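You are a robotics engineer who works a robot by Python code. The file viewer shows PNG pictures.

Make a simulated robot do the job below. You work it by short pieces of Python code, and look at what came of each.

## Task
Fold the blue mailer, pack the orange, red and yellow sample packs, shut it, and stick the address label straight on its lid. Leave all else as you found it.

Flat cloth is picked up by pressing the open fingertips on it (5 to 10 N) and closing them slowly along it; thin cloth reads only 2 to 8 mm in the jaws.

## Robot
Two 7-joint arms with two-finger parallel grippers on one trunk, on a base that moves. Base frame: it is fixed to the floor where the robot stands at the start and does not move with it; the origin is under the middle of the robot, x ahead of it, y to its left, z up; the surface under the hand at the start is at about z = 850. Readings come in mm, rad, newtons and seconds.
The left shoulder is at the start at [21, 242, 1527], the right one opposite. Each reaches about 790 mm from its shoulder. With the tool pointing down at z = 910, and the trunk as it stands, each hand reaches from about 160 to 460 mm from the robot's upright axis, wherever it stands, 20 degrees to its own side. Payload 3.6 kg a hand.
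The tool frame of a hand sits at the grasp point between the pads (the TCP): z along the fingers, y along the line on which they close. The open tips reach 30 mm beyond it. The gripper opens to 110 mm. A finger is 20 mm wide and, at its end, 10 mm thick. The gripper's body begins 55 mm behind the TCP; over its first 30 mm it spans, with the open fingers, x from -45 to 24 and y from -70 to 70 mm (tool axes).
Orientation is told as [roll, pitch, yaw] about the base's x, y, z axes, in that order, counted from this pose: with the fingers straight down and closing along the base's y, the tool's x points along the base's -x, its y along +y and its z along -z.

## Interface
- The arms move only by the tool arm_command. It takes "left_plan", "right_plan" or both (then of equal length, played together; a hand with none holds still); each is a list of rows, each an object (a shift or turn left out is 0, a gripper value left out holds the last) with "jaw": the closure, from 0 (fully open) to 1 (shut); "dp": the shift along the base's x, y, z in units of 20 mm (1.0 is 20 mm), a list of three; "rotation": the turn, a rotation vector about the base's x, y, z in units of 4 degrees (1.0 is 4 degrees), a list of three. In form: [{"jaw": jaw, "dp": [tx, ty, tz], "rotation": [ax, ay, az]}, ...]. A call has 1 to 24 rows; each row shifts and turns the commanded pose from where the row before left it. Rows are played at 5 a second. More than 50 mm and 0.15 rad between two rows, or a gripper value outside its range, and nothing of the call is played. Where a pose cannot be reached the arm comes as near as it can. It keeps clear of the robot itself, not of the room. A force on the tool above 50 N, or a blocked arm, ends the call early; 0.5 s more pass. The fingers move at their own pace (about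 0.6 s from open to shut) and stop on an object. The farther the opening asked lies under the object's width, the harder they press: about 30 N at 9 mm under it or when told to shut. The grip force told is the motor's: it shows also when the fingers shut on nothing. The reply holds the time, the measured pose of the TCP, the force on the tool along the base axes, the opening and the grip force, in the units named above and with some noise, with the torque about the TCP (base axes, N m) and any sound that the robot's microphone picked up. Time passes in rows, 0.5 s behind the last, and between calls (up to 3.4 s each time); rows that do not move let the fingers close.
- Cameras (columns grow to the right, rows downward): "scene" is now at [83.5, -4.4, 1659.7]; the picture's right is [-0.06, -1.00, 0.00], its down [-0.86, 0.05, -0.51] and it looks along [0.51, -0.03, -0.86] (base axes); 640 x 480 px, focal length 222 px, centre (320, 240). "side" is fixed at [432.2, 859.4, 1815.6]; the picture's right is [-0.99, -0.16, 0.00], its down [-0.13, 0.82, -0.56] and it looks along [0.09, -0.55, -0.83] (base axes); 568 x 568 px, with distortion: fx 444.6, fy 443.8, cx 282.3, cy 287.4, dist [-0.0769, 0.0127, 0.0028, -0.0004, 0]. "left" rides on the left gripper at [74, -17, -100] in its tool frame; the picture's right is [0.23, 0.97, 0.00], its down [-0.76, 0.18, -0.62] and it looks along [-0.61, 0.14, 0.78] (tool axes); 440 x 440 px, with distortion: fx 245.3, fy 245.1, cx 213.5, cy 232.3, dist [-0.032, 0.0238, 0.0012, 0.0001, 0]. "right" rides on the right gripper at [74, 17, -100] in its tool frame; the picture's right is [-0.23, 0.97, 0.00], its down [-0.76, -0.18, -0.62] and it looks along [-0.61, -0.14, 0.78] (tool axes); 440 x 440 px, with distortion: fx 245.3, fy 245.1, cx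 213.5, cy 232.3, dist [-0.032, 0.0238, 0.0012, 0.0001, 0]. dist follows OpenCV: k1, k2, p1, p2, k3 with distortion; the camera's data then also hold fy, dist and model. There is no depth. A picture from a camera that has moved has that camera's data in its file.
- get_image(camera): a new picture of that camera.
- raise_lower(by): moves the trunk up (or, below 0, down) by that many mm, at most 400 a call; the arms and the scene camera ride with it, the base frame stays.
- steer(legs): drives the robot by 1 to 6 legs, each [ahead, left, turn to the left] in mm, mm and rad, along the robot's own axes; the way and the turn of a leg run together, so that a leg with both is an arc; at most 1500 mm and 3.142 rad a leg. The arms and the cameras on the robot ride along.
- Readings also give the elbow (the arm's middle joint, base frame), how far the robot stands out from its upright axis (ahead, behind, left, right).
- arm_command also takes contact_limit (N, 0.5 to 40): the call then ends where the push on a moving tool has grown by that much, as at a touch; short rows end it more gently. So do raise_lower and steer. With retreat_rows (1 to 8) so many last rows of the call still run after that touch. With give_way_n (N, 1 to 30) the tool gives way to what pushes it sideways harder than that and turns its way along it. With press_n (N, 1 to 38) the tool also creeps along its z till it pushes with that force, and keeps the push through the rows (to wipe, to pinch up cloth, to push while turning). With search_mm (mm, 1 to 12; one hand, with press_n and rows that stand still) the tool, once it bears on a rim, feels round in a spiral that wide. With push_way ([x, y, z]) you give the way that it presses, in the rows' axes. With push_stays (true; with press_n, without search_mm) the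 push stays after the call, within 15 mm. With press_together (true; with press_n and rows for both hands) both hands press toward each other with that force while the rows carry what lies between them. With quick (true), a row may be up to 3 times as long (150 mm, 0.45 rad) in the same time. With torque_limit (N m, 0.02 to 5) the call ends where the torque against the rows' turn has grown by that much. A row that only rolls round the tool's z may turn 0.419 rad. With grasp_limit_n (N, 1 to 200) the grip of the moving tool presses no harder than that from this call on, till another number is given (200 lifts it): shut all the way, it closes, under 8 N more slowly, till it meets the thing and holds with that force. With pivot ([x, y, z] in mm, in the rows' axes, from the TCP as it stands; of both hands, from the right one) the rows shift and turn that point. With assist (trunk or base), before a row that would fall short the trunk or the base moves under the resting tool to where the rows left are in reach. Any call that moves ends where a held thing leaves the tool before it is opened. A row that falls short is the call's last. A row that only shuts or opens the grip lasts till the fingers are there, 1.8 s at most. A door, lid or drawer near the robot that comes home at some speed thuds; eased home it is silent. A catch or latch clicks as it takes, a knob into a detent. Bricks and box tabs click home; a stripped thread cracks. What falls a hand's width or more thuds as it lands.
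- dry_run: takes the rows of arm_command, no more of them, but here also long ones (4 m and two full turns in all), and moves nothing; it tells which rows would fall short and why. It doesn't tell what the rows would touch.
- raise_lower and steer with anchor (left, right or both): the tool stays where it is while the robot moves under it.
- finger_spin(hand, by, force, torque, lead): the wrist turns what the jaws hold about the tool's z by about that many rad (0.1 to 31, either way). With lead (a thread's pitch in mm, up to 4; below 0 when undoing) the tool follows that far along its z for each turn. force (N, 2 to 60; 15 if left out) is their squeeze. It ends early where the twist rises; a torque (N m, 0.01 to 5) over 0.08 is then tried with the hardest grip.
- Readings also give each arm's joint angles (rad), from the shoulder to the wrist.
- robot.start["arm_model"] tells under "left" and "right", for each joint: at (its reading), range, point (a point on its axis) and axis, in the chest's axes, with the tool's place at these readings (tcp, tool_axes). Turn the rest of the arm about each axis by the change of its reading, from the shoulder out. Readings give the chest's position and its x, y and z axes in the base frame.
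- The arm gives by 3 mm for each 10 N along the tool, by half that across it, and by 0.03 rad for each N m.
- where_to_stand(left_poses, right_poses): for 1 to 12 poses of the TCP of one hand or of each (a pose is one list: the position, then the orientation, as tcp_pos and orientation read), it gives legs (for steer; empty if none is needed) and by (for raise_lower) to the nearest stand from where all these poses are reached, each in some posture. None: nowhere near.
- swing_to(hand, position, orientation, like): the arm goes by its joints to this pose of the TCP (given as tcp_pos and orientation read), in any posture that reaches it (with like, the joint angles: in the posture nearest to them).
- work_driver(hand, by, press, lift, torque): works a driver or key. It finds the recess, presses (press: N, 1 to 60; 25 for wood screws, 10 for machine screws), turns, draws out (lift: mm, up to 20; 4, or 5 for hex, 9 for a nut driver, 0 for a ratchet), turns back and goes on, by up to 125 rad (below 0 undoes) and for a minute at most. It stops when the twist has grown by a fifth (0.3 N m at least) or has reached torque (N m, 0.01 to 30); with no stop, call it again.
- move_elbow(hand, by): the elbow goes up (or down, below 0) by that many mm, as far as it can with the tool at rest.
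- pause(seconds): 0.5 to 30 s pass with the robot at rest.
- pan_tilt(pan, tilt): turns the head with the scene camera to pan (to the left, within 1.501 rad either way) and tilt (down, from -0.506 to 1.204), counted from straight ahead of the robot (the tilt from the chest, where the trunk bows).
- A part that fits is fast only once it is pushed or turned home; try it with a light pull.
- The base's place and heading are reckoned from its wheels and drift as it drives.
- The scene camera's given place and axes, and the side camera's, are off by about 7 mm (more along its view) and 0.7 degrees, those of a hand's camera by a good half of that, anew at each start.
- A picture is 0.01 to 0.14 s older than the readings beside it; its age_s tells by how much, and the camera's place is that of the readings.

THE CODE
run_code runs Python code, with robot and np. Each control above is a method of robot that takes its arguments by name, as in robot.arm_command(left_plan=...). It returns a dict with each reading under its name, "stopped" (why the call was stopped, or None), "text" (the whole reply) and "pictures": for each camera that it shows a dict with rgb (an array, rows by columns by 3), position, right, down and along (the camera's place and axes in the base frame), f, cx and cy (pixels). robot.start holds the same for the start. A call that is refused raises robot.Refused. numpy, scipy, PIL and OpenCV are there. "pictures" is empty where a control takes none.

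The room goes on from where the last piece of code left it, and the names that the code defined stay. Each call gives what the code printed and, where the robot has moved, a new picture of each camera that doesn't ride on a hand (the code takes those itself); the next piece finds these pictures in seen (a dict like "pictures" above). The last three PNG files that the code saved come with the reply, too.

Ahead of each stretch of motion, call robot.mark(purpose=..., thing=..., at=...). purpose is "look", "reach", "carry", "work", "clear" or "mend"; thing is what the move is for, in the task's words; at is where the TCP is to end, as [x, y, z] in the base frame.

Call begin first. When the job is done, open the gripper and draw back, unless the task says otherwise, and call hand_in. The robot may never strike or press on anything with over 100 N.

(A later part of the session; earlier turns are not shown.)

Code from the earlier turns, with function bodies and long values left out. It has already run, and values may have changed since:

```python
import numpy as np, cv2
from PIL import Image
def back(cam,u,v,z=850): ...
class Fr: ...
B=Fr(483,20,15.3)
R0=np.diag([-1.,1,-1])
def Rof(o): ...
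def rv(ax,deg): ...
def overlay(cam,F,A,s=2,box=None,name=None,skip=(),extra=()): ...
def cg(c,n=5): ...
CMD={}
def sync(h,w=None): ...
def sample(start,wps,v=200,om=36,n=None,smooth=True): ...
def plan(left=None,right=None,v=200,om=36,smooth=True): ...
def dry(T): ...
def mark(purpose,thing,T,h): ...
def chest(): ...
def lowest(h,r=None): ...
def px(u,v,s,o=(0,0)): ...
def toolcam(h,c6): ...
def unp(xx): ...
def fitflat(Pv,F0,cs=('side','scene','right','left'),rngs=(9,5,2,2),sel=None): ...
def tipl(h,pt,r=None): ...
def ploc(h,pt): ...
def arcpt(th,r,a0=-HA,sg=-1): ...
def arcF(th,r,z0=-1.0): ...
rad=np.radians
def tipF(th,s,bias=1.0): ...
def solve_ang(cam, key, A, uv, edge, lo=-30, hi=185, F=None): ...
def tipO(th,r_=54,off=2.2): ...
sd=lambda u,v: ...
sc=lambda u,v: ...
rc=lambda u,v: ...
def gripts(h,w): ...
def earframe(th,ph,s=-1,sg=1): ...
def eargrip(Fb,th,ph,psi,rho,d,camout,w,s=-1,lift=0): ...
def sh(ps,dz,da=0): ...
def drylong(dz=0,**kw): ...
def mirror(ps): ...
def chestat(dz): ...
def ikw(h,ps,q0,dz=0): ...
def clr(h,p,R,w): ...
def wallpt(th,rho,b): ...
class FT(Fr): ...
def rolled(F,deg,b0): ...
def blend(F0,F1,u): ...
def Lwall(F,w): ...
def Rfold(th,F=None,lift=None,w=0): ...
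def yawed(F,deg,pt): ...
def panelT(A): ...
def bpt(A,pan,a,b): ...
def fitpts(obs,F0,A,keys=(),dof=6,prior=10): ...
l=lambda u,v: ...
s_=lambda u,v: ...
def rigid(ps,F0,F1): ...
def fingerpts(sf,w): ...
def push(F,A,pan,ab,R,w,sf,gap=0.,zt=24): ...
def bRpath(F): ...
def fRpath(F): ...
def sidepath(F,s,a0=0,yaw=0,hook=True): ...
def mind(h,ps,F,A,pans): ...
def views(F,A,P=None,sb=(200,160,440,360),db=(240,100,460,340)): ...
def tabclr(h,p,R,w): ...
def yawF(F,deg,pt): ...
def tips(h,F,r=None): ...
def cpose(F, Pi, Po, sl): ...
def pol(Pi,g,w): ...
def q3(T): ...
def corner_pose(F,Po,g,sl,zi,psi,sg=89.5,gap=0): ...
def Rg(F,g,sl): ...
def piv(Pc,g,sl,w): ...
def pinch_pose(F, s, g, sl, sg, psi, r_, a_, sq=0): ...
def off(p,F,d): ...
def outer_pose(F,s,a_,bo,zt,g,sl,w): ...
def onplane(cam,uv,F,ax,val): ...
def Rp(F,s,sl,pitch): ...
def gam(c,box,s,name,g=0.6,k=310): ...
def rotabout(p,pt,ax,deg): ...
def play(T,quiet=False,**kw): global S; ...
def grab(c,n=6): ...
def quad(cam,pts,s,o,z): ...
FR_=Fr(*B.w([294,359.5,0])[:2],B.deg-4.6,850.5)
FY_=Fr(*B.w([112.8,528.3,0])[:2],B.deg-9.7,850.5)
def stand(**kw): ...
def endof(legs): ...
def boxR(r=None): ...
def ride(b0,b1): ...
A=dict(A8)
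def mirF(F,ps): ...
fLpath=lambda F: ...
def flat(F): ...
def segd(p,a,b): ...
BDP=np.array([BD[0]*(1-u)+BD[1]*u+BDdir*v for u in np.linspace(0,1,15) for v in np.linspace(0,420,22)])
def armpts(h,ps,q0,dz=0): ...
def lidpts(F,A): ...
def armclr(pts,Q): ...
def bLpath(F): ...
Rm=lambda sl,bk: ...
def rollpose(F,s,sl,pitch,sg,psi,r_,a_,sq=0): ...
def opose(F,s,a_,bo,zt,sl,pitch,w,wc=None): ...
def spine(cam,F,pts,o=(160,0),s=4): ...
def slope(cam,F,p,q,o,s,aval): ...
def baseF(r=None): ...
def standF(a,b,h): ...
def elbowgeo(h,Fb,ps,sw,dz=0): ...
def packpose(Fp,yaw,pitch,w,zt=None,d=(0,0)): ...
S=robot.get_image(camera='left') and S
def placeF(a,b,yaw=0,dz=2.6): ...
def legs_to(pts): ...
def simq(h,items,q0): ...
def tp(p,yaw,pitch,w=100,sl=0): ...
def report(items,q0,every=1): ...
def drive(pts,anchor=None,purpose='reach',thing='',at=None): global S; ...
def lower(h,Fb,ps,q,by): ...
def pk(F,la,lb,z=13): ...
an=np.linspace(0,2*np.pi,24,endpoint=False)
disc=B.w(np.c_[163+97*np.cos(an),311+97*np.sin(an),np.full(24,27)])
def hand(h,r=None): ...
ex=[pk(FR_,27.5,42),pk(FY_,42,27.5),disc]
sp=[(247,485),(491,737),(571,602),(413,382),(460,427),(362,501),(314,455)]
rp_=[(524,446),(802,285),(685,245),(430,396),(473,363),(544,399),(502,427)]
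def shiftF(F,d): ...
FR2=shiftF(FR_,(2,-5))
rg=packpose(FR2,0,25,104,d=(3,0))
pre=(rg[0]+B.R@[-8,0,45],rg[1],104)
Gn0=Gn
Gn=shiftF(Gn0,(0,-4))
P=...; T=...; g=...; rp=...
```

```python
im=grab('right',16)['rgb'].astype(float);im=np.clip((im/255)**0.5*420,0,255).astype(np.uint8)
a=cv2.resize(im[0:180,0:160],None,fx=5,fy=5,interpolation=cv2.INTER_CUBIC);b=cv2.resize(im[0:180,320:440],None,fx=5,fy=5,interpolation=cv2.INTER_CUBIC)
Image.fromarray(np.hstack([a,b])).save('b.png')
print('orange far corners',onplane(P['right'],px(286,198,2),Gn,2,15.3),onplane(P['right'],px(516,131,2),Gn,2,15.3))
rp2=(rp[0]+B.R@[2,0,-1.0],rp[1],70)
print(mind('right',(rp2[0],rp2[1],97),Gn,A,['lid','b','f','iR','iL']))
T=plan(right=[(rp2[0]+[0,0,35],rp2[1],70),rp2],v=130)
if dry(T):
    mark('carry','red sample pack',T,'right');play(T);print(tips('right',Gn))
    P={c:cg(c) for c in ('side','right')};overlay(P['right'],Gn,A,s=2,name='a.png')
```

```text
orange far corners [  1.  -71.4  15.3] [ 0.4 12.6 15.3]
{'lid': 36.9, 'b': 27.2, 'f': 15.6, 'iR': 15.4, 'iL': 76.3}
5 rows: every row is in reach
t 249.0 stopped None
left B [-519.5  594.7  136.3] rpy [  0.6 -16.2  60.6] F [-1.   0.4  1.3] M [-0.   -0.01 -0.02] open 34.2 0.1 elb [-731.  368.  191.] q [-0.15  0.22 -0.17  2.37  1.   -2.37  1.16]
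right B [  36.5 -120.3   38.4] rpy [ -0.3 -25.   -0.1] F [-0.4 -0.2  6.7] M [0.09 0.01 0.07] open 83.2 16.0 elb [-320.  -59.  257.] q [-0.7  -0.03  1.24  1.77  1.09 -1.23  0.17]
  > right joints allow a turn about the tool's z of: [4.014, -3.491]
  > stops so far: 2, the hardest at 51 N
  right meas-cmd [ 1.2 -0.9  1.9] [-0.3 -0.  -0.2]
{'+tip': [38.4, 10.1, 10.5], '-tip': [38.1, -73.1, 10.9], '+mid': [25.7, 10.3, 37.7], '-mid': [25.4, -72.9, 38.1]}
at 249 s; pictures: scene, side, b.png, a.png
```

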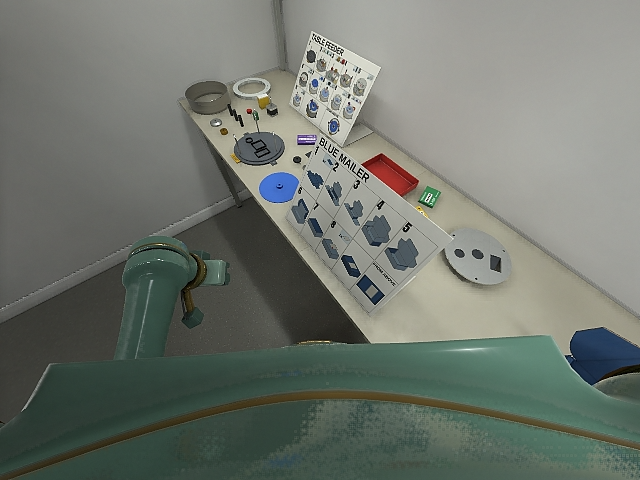

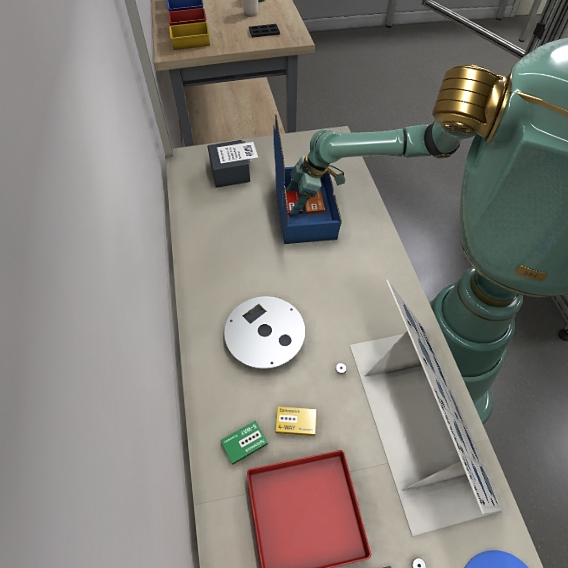

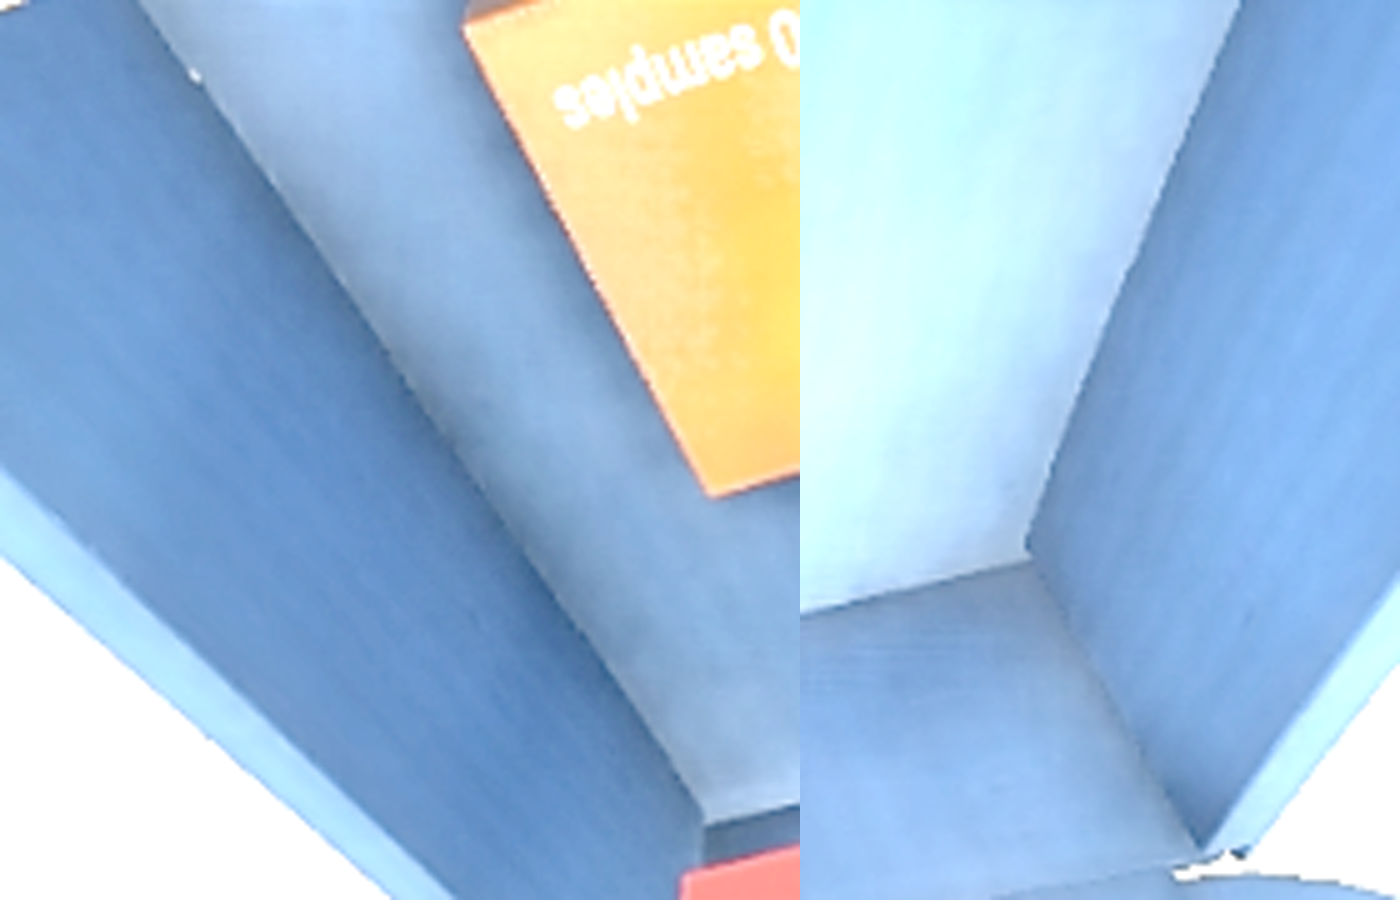

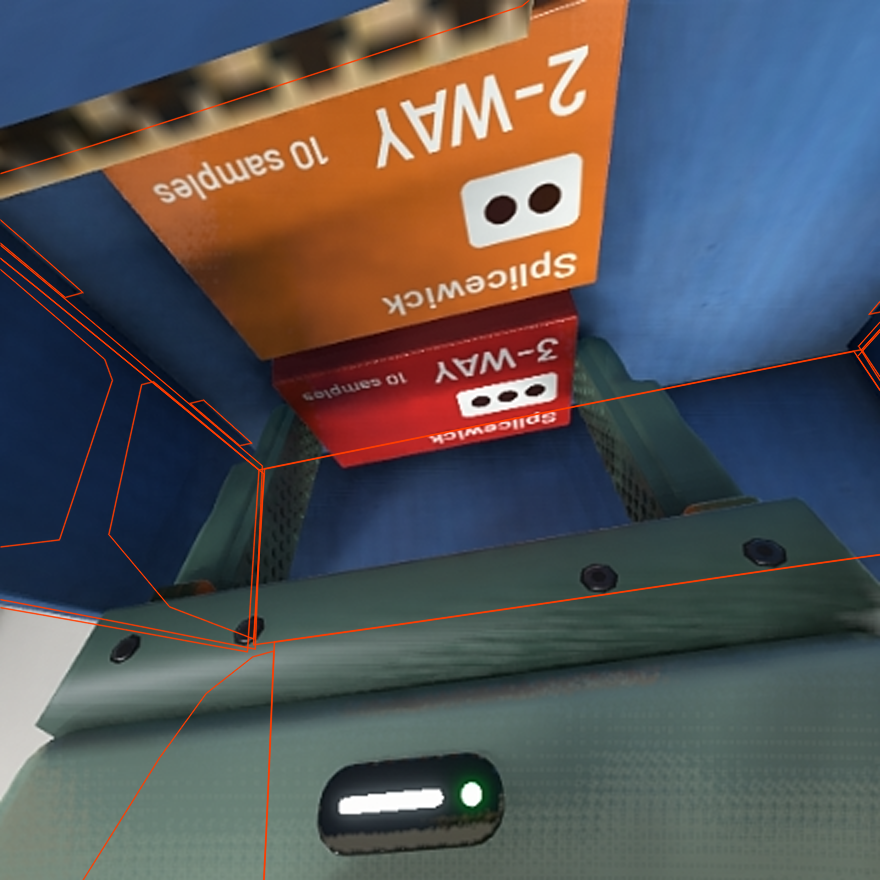

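```python
c=CMD['right'];FY2=shiftF(FY_,(3,-4.5));yg=packpose(FY2,90,22,104);pre=(yg[0]+B.R@[0,-10,45],yg[1],104)
w3=[(c[0]+B.R@[-4,0,45],c[1],97),tp([20,-100,124],0,23,98),tp([12,30,128],10,22,100),tp([45,180,115],36,22,104),tp([98,370,100],66,22,104),pre]
Tr=[(c[0]+[0,0,1.5],c[1],97),(c[0]+[0,0,3],c[1],97)];Tr+=sample(Tr[-1],w3,v=190,om=36);T=q3({'right':Tr})
print([min(mind('right',p,Gn,A,['lid','dL','t','b','f','oL','iL','iR']).values()) for p in Tr])
Fb=baseF();c0,Rc0=chest();CH=(Fb.l(c0),Fb.R.T@Rc0)
res=simq('right',[(Fb,p) for p in Tr+[yg]],S['right_joint angles']);LP=lidpts(Gn,A)
print([armclr(p,BDP) for q,e,p in res]);print([armclr(p,LP) for q,e,p in res])
if dry(T) and min(armclr(p,BDP) for q,e,p in res)>35:
    mark('reach','yellow sample pack',{'right':[yg]},'right');play(T)
    P={c:cg(c,8) for c in ('scene','side','right')}
    overlay(P['right'],Gn,A,s=2,name='a.png',extra=[pk(FY2,42,27.5)])
```

```text
[15.4, 15.4, 14.8, 22.4, 43.0, 38.4, 21.8, 42.3, 28.3, 20.7, 13.5, 26.0, 49.7, 78.2, 106.8, 137.2, 151.3, 173.2, 202.8, 235.7, 270.5, 288.2]
[307, 307, 307, 307, 307, 307, 307, 307, 283, 255, 227, 201, 176, 153, 134, 119, 109, 101, 90, 78, 64, 56, 53]
[82, 82, 83, 86, 91, 97, 100, 98, 94, 93, 97, 106, 107, 111, 113, 114, 115, 117, 125, 125, 135, 144, 155]
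22 rows: every row is in reach
t 253.9 stopped None
left B [-519.   594.7  136.1] rpy [  0.6 -16.2  60.5] F [-0.5  1.1  1. ] M [-0.01  0.   -0.05] open 34.2 0.1 elb [-732.  368.  193.] q [-0.16  0.22 -0.17  2.37  1.   -2.37  1.16]
right B [114.7 503.3  80.2] rpy [  0.1 -21.8  80.4] F [-0.6 -0.4  0.3] M [-0.04 -0.02  0.02] open 104.2 0.0 elb [-71. 203. 242.] q [ 0.46  0.36  0.    1.28  0.99 -1.64  0.05]
  > right joints allow a turn about the tool's z of: [4.538, -3.142]
  > stops so far: 2, the hardest at 51 N
  right meas-cmd [ 0.8  0.6 -0.4] [-0.2  0.1  0.1]
at 254 s; pictures: scene, side, a.png
```

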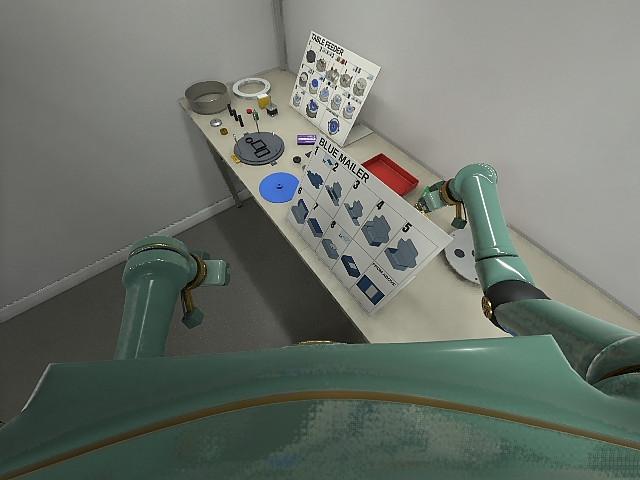

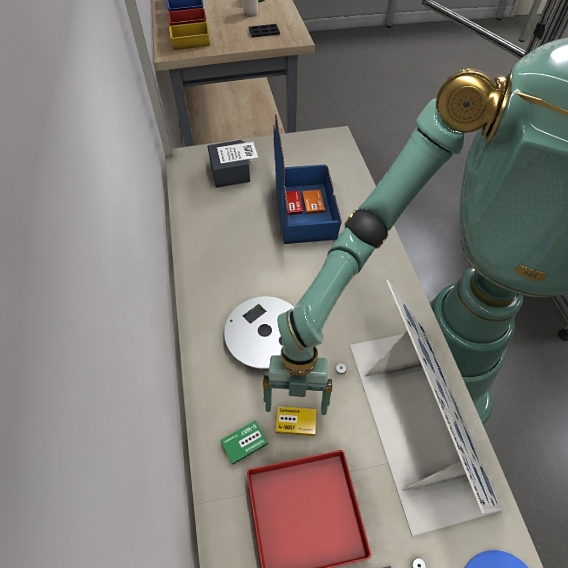

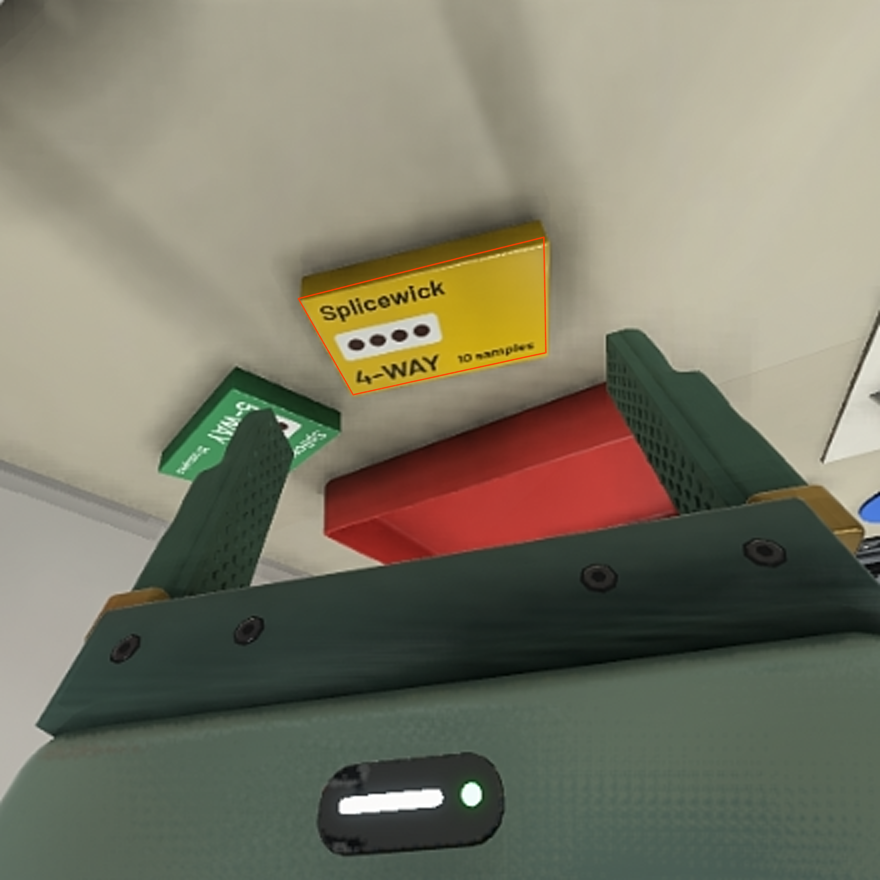

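```python
FY2=shiftF(FY_,(1.5,-4.5));yg=packpose(FY2,90,22,104);g=(yg[0]+[0,0,-0.8],yg[1],104)
T={'right':sample(CMD['right'],[g],v=90)};mark('reach','yellow sample pack',T,'right');play(T,quiet=True)
print(tips('right',FY2),S['right_contact_force'])
if not S['stopped'] and np.linalg.norm(S['right_contact_force'])<4:
    r=play({'right':[(g[0],g[1],92),(g[0],g[1],70),(g[0],g[1],70)]})
    if 78<r['right_opening']<88 and r['right_finger_force']>10:
        g=CMD['right'];yp=rigid(g,FY2,placeF(-5,56))
        w4=[(g[0]+B.R@[0,-12,48],g[1],70),tp([90,330,102],82,22,70),tp([15,170,116],86,22,70,sl=5),tp([0,30,124],89,22,70,sl=5),(yp[0]+B.R@[-3,3,85],yp[1],70)]
        T=plan(right=w4,v=180)
        print([min(mind('right',(p[0],p[1],84),Gn,A,['lid','dL','t','b','f','oL','iL']).values()) for p in T['right']])
        res=simq('right',[(Fb,p) for p in T['right']+[yp]],S['right_joint angles']);print([armclr(p,BDP) for q,e,p in res]);print([armclr(p,LP) for q,e,p in res])
        print(drylong(right=w4+[yp]))
        if dry(T):
            mark('carry','yellow sample pack',{'right':[yp]},'right');play(T)
            P={c:cg(c) for c in ('scene','side','right')};overlay(P['right'],Gn,A,s=2,name='a.png');overlay(P['side'],Gn,A,s=6,box=(250,90,410,250),name='b.png')
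```

```text
right meas-cmd [-0.8 -0.2 -0.6] [-0.1  0.  -0. ]
{'+tip': [-52.9, -0.4, 5.9], '-tip': [51.3, -0.4, 5.9], '+mid': [-52.9, -11.5, 33.7], '-mid': [51.3, -11.6, 33.7]} [0.6, -0.8, 0.4]
t 256.6 stopped None
left B [-519.1  594.6  136.2] rpy [  0.6 -16.2  60.5] F [-0.   0.2  0.3] M [ 0.01 -0.    0.02] open 34.2 0.1 elb [-732.  368.  193.] q [-0.16  0.22 -0.17  2.37  1.   -2.37  1.16]
right B [111.7 512.7  34.5] rpy [  0.1 -21.9  80.3] F [0.1 0.6 1.2] M [-0.    0.03  0.02] open 83.4 16.8 elb [-77. 216. 244.] q [ 0.48  0.34 -0.04  1.1   0.91 -1.44 -0.07]
  > right joints allow a turn about the tool's z of: [4.538, -3.142]
  > stops so far: 2, the hardest at 51 N
  right meas-cmd [-0.7 -0.  -0.3] [-0.   0.1 -0. ]
[296.2, 285.6, 264.9, 232.3, 193.1, 152.7, 116.5, 87.0, 65.0, 58.4, 66.2, 47.0, 30.2, 26.8, 24.1, 23.8, 17.3, 24.8, 23.0]
[53, 57, 68, 84, 103, 123, 139, 150, 160, 175, 194, 219, 249, 281, 307, 307, 307, 307, 307, 307]
[150, 141, 131, 118, 112, 98, 88, 86, 87, 89, 90, 83, 68, 57, 53, 53, 50, 40, 35, 31]
every row is in reach
19 rows: every row is in reach
t 260.9 stopped None
left B [-519.1  594.5  136.4] rpy [  0.6 -16.2  60.6] F [0.4 0.5 0.4] M [-0.02  0.01  0.01] open 34.2 0.1 elb [-729.  369.  187.] q [-0.15  0.22 -0.17  2.37  1.   -2.37  1.16]
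right B [  5.1 -41.1 123.5] rpy [ -0.2 -22.2  89.9] F [ 0.3  0.  -0.1] M [-0.03  0.04 -0.01] open 83.4 16.3 elb [-286. -121.  312.] q [-0.91  0.17  1.23  1.91  1.91 -1.87 -0.87]
  > right joints allow a turn about the tool's z of: [3.84, -2.269]
  > stops so far: 2, the hardest at 51 N
  right meas-cmd [2.1 0.1 1.1] [ 0.2 -0.2 -0.2]
at 261 s; pictures: scene, side, a.png, b.png
```

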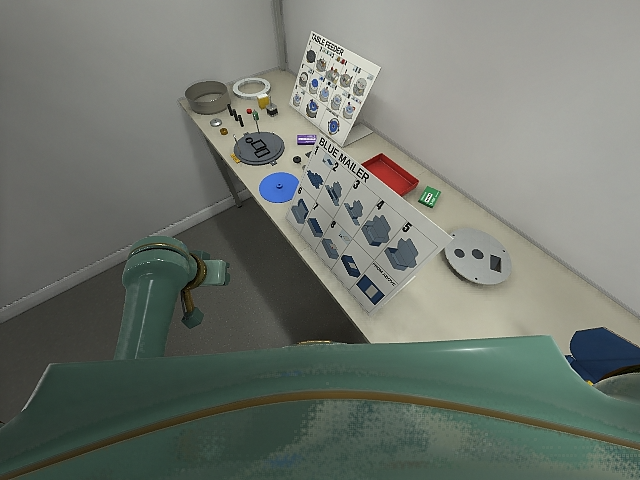

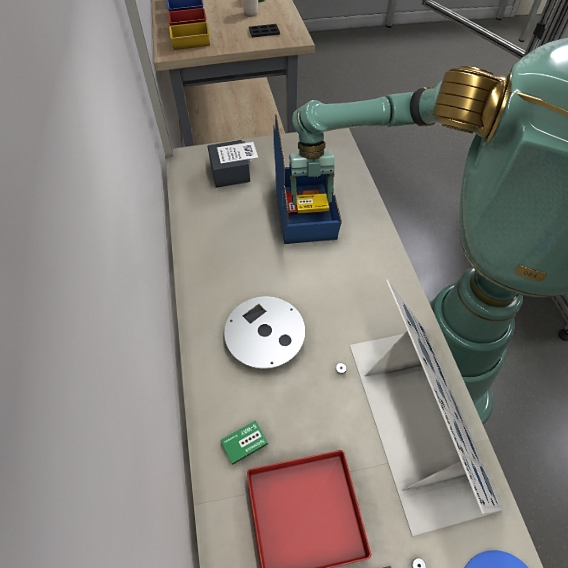

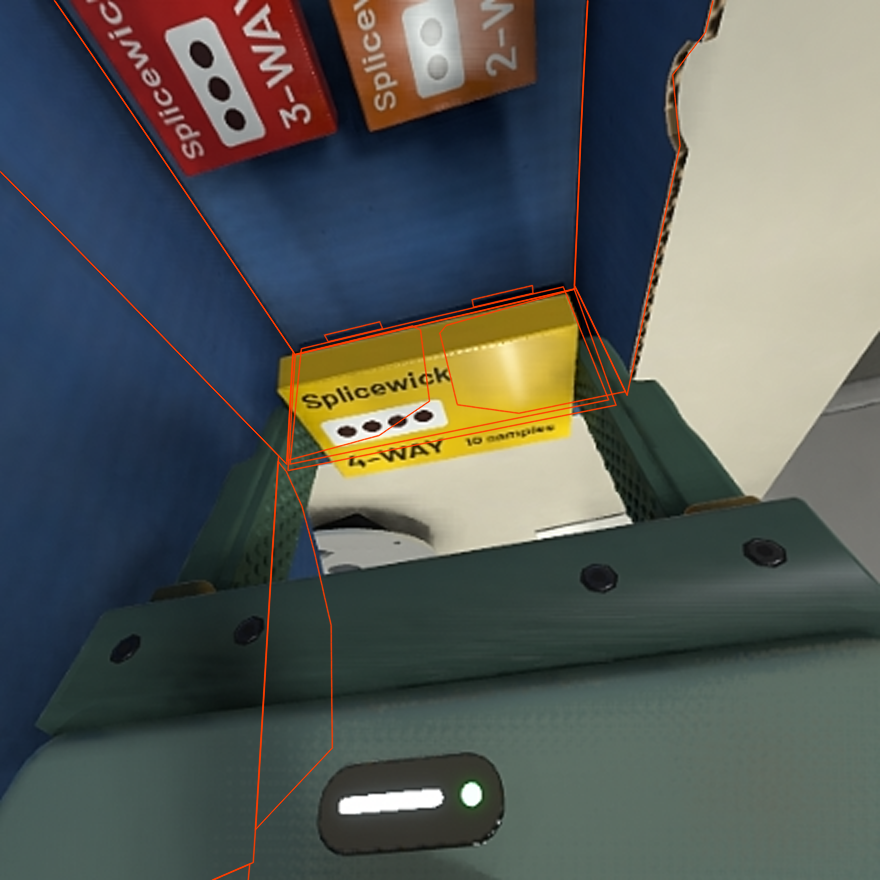

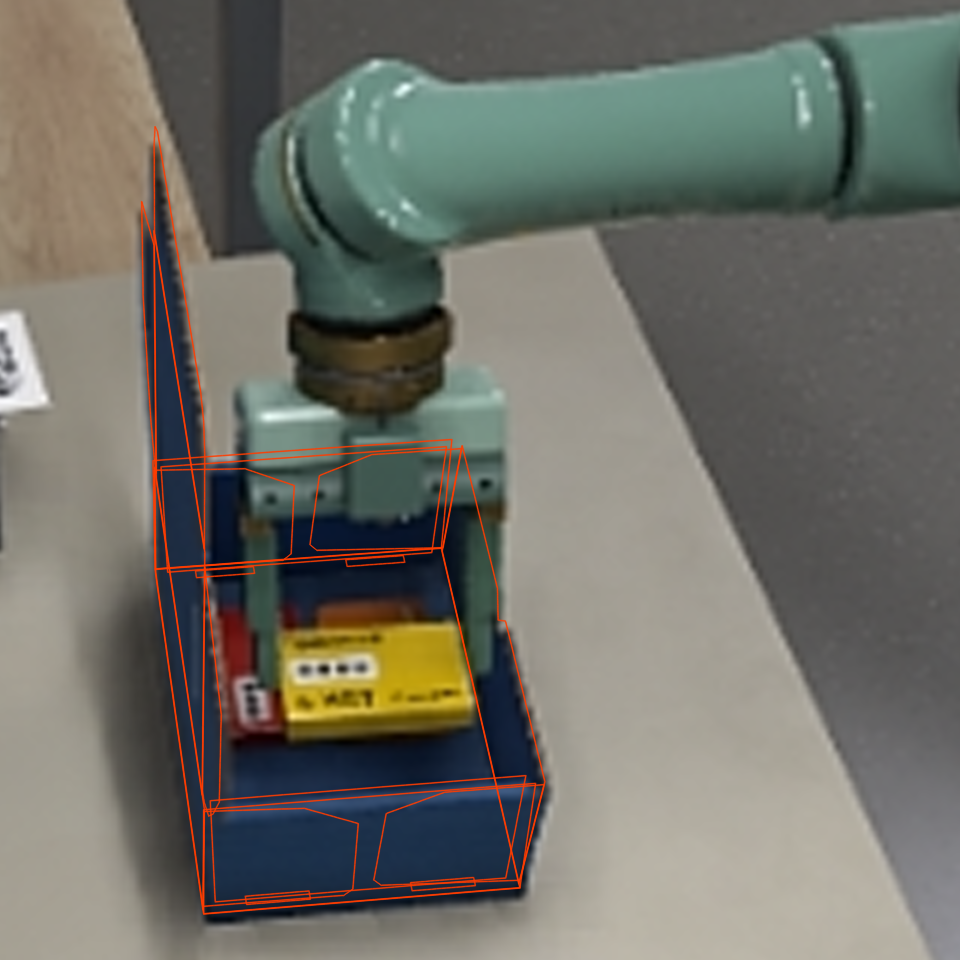

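```python
yp2=(yp[0]+B.R@[1,0,-0.3],yp[1],70)
print(mind('right',(yp2[0],yp2[1],93),Gn,A,['lid','b','f','iR','iL','oR']))
T=plan(right=[(yp2[0]+[0,0,35],yp2[1],70),yp2],v=130)
if dry(T):
    mark('carry','yellow sample pack',T,'right');play(T);print(tips('right',Gn))
    if not S['stopped']:
        c=CMD['right']
        w5=[(c[0]+B.R@[0,-5,45],c[1],93),(c[0]+B.R@[-3,-22,88],c[1],93),tp([0,-135,142],90,20,60)]
        Tr=[(c[0]+[0,0,-1],c[1],70),(c[0]+[0,0,-1],c[1],93),(c[0]+[0,0,2],c[1],93)];Tr+=sample(Tr[-1],w5,v=150);T=q3({'right':Tr})
        print([min(mind('right',p,Gn,A,['lid','dR','t','b','f','oR','iL','iR']).values()) for p in Tr])
        if dry(T): mark('clear','yellow sample pack',T,'right');play(T)
    P={c:cg(c) for c in ('scene','side','right')};overlay(P['right'],Gn,A,s=2,name='a.png');gam('side',(250,90,410,250),6,'b.png')
    res=simq('right',[(standF(-466-4*np.sin(np.pi*u),213.6-302*u,60.8*(1-u)),CMD['right']) for u in np.linspace(0.1,1,10)],S['right_joint angles'])
    for q,e,p in res: print(np.round(q,2),round(e,3),np.round(p[3]),armclr(p,LP))
    Fb=baseF();G_=np.vstack(list(gripts('left',34).values()))@CMD['left'][1].T+CMD['left'][0];Gl=Fb.l(G_)
    print([round(np.linalg.norm(B.l(standF(-462+8*abs(np.sin(2*np.pi*u)),213.6-302*u,60.8*(1-u)).w(Gl))[:,None]-BDP[None],axis=2).min()) for u in np.linspace(0,1,11)])
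```

```text
{'lid': 15.2, 'b': 15.3, 'f': 9.7, 'iR': 31.0, 'iL': 44.1, 'oR': 35.7}
5 rows: every row is in reach
t 262.2 stopped None
left B [-519.7  594.6  135.9] rpy [  0.6 -16.2  60.6] F [ 0.7 -0.1  0.5] M [ 0.01 -0.05  0.  ] open 34.2 0.0 elb [-729.  369.  187.] q [-0.15  0.22 -0.17  2.37  1.   -2.37  1.16]
right B [  7.  -44.3  37.3] rpy [ -0.1 -22.3  89.8] F [-1.1  0.1  5.9] M [ 0.09  0.11 -0.01] open 83.4 16.8 elb [-275.  -80.  268.] q [-0.72  0.14  1.17  1.66  1.69 -1.79 -1.1 ]
  > right joints allow a turn about the tool's z of: [4.189, -1.92]
  > stops so far: 2, the hardest at 51 N
  right meas-cmd [-0.  -0.1  0.2] [ 0.3 -0.1 -0.2]
{'+tip': [-45.7, 56.2, 9.0], '-tip': [37.7, 56.0, 9.1], '+mid': [-45.7, 44.8, 36.8], '-mid': [37.7, 44.6, 36.8]}
[17.8, 9.6, 9.9, 11.0, 12.7, 15.8, 18.8, 25.5, 26.8, 27.5]
10 rows: every row is in reach
t 264.9 stopped None
left B [-519.1  594.5  136.2] rpy [  0.6 -16.2  60.5] F [0.  0.1 0. ] M [-0.03 -0.    0.03] open 34.2 0.1 elb [-729.  369.  187.] q [-0.15  0.22 -0.17  2.37  1.   -2.37  1.16]
right B [  -1.5 -134.9  143.1] rpy [ -0.  -20.4  89.8] F [-0.1  0.2  0.6] M [-0.03  0.01 -0.01] open 63.0 0.1 elb [-282. -131.  326.] q [-0.94  0.19  1.42  1.69  2.04 -2.06 -1.02]
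  > right joints allow a turn about the tool's z of: [4.014, -2.269]
  > stops so far: 2, the hardest at 51 N
  right meas-cmd [-1.5  0.1  1.1] [ 0.4 -0.  -0.2]
[-0.87  0.27  1.28  1.84  1.98 -2.04 -0.87] 0.001 [-288. -174.  312.] 47
[-0.8   0.38  1.12  1.95  1.92 -2.02 -0.72] 0.001 [-288. -220.  301.] 47
[-0.69  0.5   0.92  2.01  1.86 -2.   -0.57] 0.0 [-281. -264.  290.] 47
[-0.53  0.63  0.68  2.04  1.8  -1.97 -0.44] 0.0 [-267. -304.  282.] 47
[-0.31  0.73  0.38  2.02  1.74 -1.95 -0.32] 0.0 [-250. -338.  276.] 47
[-0.03  0.75  0.05  1.97  1.69 -1.95 -0.22] 0.0 [-235. -360.  268.] 47
[ 0.23  0.66 -0.22  1.89  1.65 -2.   -0.15] 0.001 [-227. -368.  257.] 47
[ 0.42  0.51 -0.41  1.78  1.59 -2.06 -0.12] 0.0 [-225. -367.  248.] 47
[ 0.55  0.34 -0.54  1.65  1.53 -2.08 -0.13] 0.001 [-227. -364.  247.] 47
[ 0.64  0.15 -0.63  1.5   1.45 -2.06 -0.17] 0.001 [-232. -360.  254.] 47
[279, 240, 204, 171, 143, 118, 86, 68, 71, 113, 163]
at 265 s; pictures: scene, side, a.png, b.png
```

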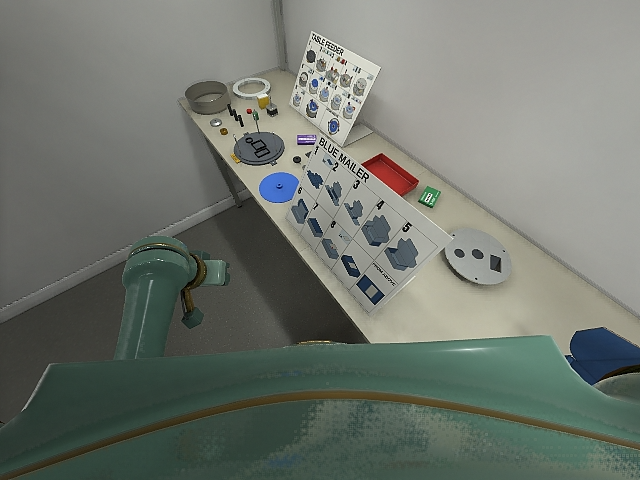

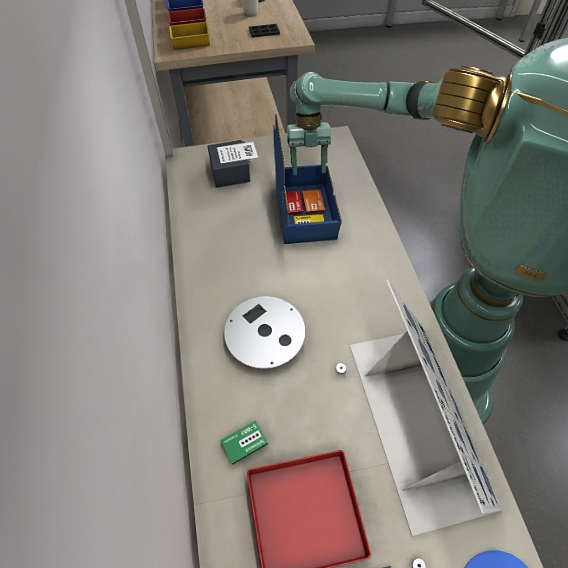

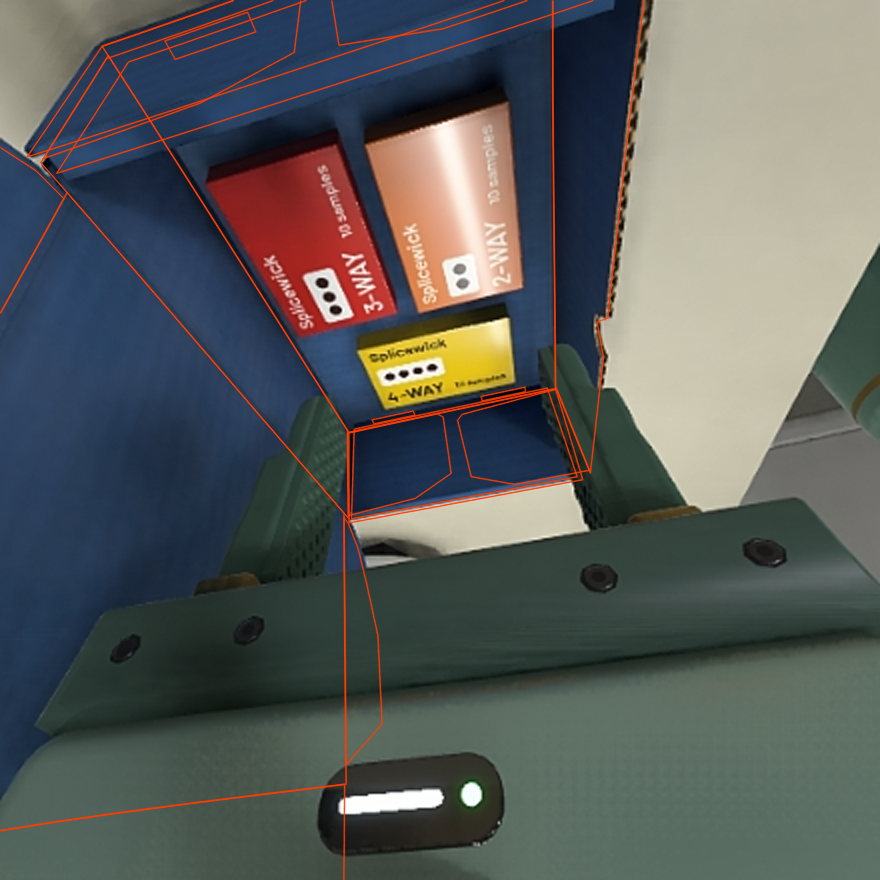

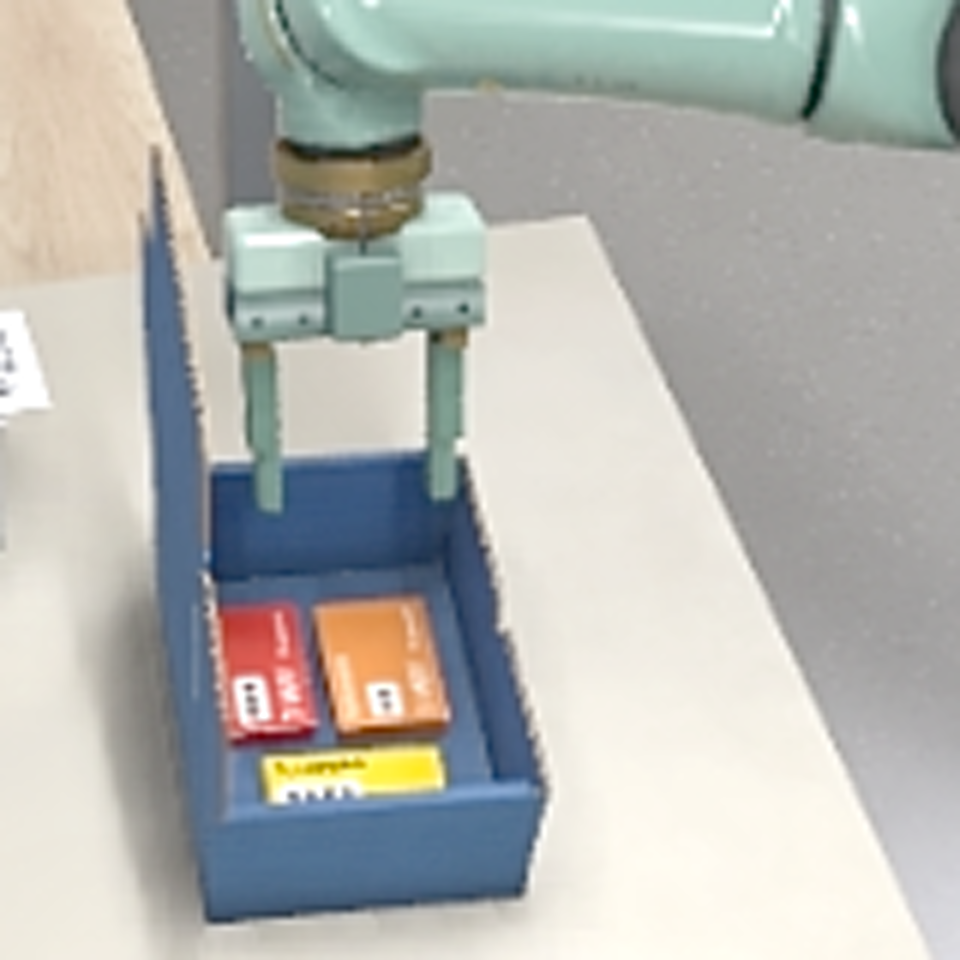

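```python
def flapgrip(F,s,phi,psi,w,s0=105,d0=54,sg=40,back_=0,A0=None):
    n='dL' if s>0 else 'dR';T_=panelT({**(A0 or A),'lid':phi,n:psi})[n]
    z_=np.array([-np.cos(rad(sg)),-s*np.sin(rad(sg)),0]);x_=np.array([-np.sin(rad(sg)),s*np.cos(rad(sg)),0]);R=T_[:3,:3]@np.c_[x_,np.cross(z_,x_),z_]
    p=(T_@[145+s0,s*(105+d0),1.1,1])[:3]-R[:,2]*back_
    return (F.w(p),F.R@R,w)
def Rv(F,p,lean): return F.R@rv([0,1,0],-p)@rv([0,0,1],90)@rv([0,1,0],-lean)@R0   # closing axis in the a-z plane, camera to the right
def rep(h,Fb,ps,q0,n=None,every=1):
    res=simq(h,[(Fb,p) for p in ps],q0)
    for i,(p,(q,e,pts)) in enumerate(zip(ps,res)):
        if i%every==0 or i==len(ps)-1: print(h[0],np.round(Gn.l(p[0])),np.round(q,2),round(e,3),'D',round(np.linalg.norm(pts[5]-pts[1])),'elb',np.round(pts[3]),'wr',np.round(Fb.l(B.w(pts[5]))-[0,0,850]),'tab',tabclr(h,*p))
    return res[-1][0]
A['b']=90;A['f']=87
F3=standF(-474,-89,0)
qr=simq('right',[(standF(-466-8*u,213.6-302*u,60.8*(1-u)),CMD['right']) for u in np.linspace(0.1,1,10)],S['right_joint angles'])[-1][0];ql=np.array(S['left_joint angles'])
Fb=baseF();cl=rigid(CMD['left'],Fb,F3)
Q={s:[flapgrip(Gn,s,0,0,30,back_=60),flapgrip(Gn,s,0,0,0)]+[flapgrip(Gn,s,0,ps,0) for ps in (25,50,75,92)]+[flapgrip(Gn,s,ph,91,0) for ph in (14,28,40)]+[flapgrip(Gn,s,40,91,16,back_=48)] for s in (1,-1)}
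ql=simq('left',[(F3,p) for p in sample(cl,[Q[1][0]],n=8)],ql)[-1][0];ql=rep('left',F3,Q[1],ql)
qr=simq('right',[(F3,p) for p in sample(CMD['right'],[Q[-1][0]],n=8)],qr)[-1][0];qr=rep('right',F3,Q[-1],qr)
TP=[push(Gn,{**A,'lid':ph,'t':th},'t',(290+u,-25),Rv(Gn,p,30),w,+1,zt=28) for ph,th,u,p,w in ((40,0,48,10,4),(40,30,48,12,4),(40,60,46,20,4),(40,95,40,15,45),(55,100,36,22,45),(67,102,33,28,45))]
qr=simq('right',[(F3,p) for p in sample(Q[-1][-1],[off(TP[0],Gn,[-20,-120,-20]),TP[0]],n=12)],qr)[-1][0];qr=rep('right',F3,TP,qr)
lg=(B.w([140,-290,74]),Rv(Fr(0,0,B.deg+6.5,0),85,0),20);lp=(Gn.w([-48,0,90]),Rv(Gn,75,0),0)
qr=rep('right',F3,sample(TP[-1],[(B.w([20,-280,120]),Rv(B,70,5),20),lg,(B.w([60,-270,120]),Rv(B,80,0),0),lp],n=12),qr,every=2)
```

```text
l [ 74. 198. 223.] [ 0.85  0.26 -0.18  1.09  1.84 -2.23 -0.55] 0.0 D 543 elb [-198.  230.  309.] wr [560. 320. 369.] tab 192.7
l [ 75. 159. 177.] [ 0.81  0.16 -0.17  1.02  1.65 -2.08 -0.7 ] 0.0 D 552 elb [-202.  200.  294.] wr [559. 281. 323.] tab 146.7
l [ 52. 154. 177.] [ 0.54  0.18 -0.15  1.49  1.41 -1.86 -0.3 ] 0.0 D 481 elb [-265.  206.  240.] wr [485. 265. 323.] tab 146.7
l [ 33. 140. 177.] [ 0.36  0.1  -0.17  1.77  1.01 -1.72  0.1 ] 0.0 D 425 elb [-311.  181.  211.] wr [425. 218. 323.] tab 146.7
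l [ 22. 119. 177.] [ 0.27 -0.07 -0.24  1.87  0.51 -1.69  0.49] 0.0 D 403 elb [-340.  123.  200.] wr [389. 151. 323.] tab 146.7
l [ 21. 103. 177.] [ 0.25 -0.22 -0.29  1.83  0.17 -1.69  0.76] 0.0 D 413 elb [-346.   78.  206.] wr [384.  99. 323.] tab 146.7
l [ -3. 104. 160.] [ 0.08 -0.04 -0.44  1.92 -0.05 -1.31  0.82] 0.0 D 393 elb [-398.  128.  187.] wr [328. 102. 273.] tab 134.2
l [-22. 104. 139.] [-0.05  0.05 -0.51  1.87 -0.49 -0.9   1.02] 0.0 D 404 elb [-439.  153.  183.] wr [286. 102. 211.] tab 82.1
l [-34. 104. 117.] [-0.14  0.01 -0.46  1.72 -1.16 -0.57  1.43] 0.0 D 437 elb [-467.  142.  185.] wr [264. 102. 151.] tab 36.3
l [-82. 104. 126.] [-0.28  0.03 -0.49  1.85 -1.21 -0.6   1.45] 0.0 D 407 elb [-511.  148.  192.] wr [216. 101. 159.] tab 44.6
r [  75. -198.  223.] [ 0.86  0.34 -0.3   1.1   1.9  -2.12 -0.58] 0.0 D 542 elb [-198. -425.  315.] wr [ 560. -320.  369.] tab 192.7
r [  75. -159.  177.] [ 0.82  0.24 -0.3   1.03  1.73 -1.99 -0.7 ] 0.0 D 551 elb [-202. -396.  298.] wr [ 560. -281.  323.] tab 146.7
r [  52. -154.  177.] [ 0.56  0.3  -0.27  1.5   1.47 -1.74 -0.28] 0.0 D 480 elb [-262. -413.  249.] wr [ 485. -265.  323.] tab 146.7
r [  33. -140.  177.] [ 0.39  0.24 -0.29  1.78  1.06 -1.63  0.19] 0.0 D 424 elb [-305. -396.  220.] wr [ 425. -218.  323.] tab 146.7
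r [  22. -119.  177.] [ 0.3   0.06 -0.34  1.88  0.58 -1.69  0.64] 0.0 D 402 elb [-328. -339.  203.] wr [ 389. -151.  323.] tab 146.7
r [  21. -103.  177.] [ 0.29 -0.1  -0.38  1.83  0.27 -1.74  0.91] 0.0 D 412 elb [-334. -289.  203.] wr [384. -99. 323.] tab 146.7
r [  -3. -104.  160.] [ 0.14  0.07 -0.53  1.92  0.   -1.38  0.99] 0.0 D 392 elb [-381. -338.  189.] wr [ 328. -102.  273.] tab 134.2
r [ -22. -104.  139.] [ 0.02  0.16 -0.62  1.87 -0.46 -1.01  1.2 ] 0.0 D 403 elb [-419. -363.  186.] wr [ 286. -102.  211.] tab 82.1
r [ -34. -104.  117.] [-0.06  0.15 -0.62  1.72 -1.05 -0.77  1.58] 0.0 D 435 elb [-443. -360.  185.] wr [ 264. -102.  151.] tab 36.3
r [ -82. -104.  126.] [-0.19  0.18 -0.64  1.86 -1.09 -0.81  1.59] 0.0 D 406 elb [-484. -369.  190.] wr [ 216. -101.  159.] tab 44.6
r [-42. -39. 249.] [ 1.29  0.62 -1.45  1.89  1.66 -1.22 -0.04] 0.0 D 400 elb [-177. -487.  415.] wr [ 415. -134.  411.] tab 215.7
r [-59. -39. 231.] [ 1.24  0.64 -1.47  1.96  1.53 -1.18  0.02] 0.0 D 383 elb [-185. -494.  403.] wr [ 392. -134.  393.] tab 198.2
r [-67. -39. 207.] [ 1.15  0.66 -1.49  2.03  1.23 -1.13  0.08] 0.0 D 366 elb [-198. -499.  382.] wr [ 362. -134.  363.] tab 173.8
r [-33. -39. 192.] [ 1.18  0.61 -1.5   1.83  1.42 -1.07 -0.1 ] 0.0 D 412 elb [-186. -484.  386.] wr [ 409. -134.  351.] tab 152.8
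r [-52. -39. 159.] [ 1.07  0.63 -1.53  1.91  1.09 -1.   -0.01] 0.0 D 396 elb [-204. -490.  359.] wr [ 372. -134.  312.] tab 117.5
r [-61. -39. 132.] [ 0.96  0.64 -1.52  1.92  0.83 -0.95  0.04] 0.0 D 393 elb [-221. -491.  334.] wr [ 346. -134.  278.] tab 88.8
r [-65. -66. 132.] [ 0.9   0.71 -1.5   2.    0.67 -0.99  0.11] 0.0 D 375 elb [-240. -510.  331.] wr [ 327. -153.  273.] tab 88.2
r [ -44. -153.  128.] [ 0.69  0.85 -1.42  2.03  0.11 -1.05  0.29] 0.0 D 366 elb [-293. -546.  319.] wr [ 294. -203.  237.] tab 87.9
r [  22. -193.  116.] [ 0.6   0.74 -1.34  1.74 -0.39 -1.06  0.5 ] 0.0 D 433 elb [-296. -520.  290.] wr [ 327. -211.  176.] tab 79.8
r [ 125. -200.   77.] [ 0.7   0.43 -1.34  1.   -1.03 -0.83  1.01] 0.0 D 555 elb [-249. -433.  267.] wr [ 422. -218.   97.] tab 27.0
r [  16. -162.  119.] [ 0.45  0.58 -1.2   1.67 -0.56 -1.18  0.49] 0.0 D 445 elb [-314. -477.  248.] wr [ 315. -162.  157.] tab 75.3
r [-40. -41. 102.] [ 0.36  0.28 -1.25  1.61 -0.56 -1.39  0.42] 0.001 D 459 elb [-329. -389.  208.] wr [261. -41. 149.] tab 61.3
r [-48.  -0.  90.] [ 0.36  0.15 -1.27  1.49 -0.58 -1.41  0.44] 0.0 D 481 elb [-329. -350.  203.] wr [254.  -0. 140.] tab 50.6
at 265 s; pictures: none, as the robot has not moved
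```

```python
r=drive([(-476,55,31),(-480,-91,0)],'right',thing='blue mailer: dust flaps',at=Q[-1][1][0])
sync('right');sync('left')
P={c:cg(c,8) for c in ('scene','side','left','right')}
a=overlay(P['scene'],Gn,A,s=7,box=(235,145,385,275));Image.fromarray(a).save('a.png')
Image.fromarray(np.hstack([overlay(P[c],Gn,A,s=2) for c in ('left','right')])).save('c.png')
```

```text
t 274.1 stopped None
left B [-178.4  144.3  136.6] rpy [  0.6 -16.2   0.2] F [-0.2 -0.6  0.3] M [ 0.02  0.03 -0.02] open 34.2 0.0 elb [-481.  213.  189.] q [-0.15  0.22 -0.17  2.37  1.   -2.37  1.16]
right B [   0.8 -130.8  143.4] rpy [  0.1 -19.9  90.1] F [ 0.2  0.1 -0.5] M [ 0.03 -0.01  0.  ] open 60.1 0.0 elb [-240. -343.  259.] q [ 0.67  0.1  -0.58  1.41  1.41 -2.08 -0.22]
  > stops so far: 2, the hardest at 51 N
  left meas-cmd [ 0.7 -0.1  0.6] [ 0.  -0.1  0.1]
  right meas-cmd [0.8 4.2 1.4] [-0.1  0.1  0.1]
base B [-485.   -89.6] 0.4
at 274 s; pictures: scene, side, a.png, c.png
```

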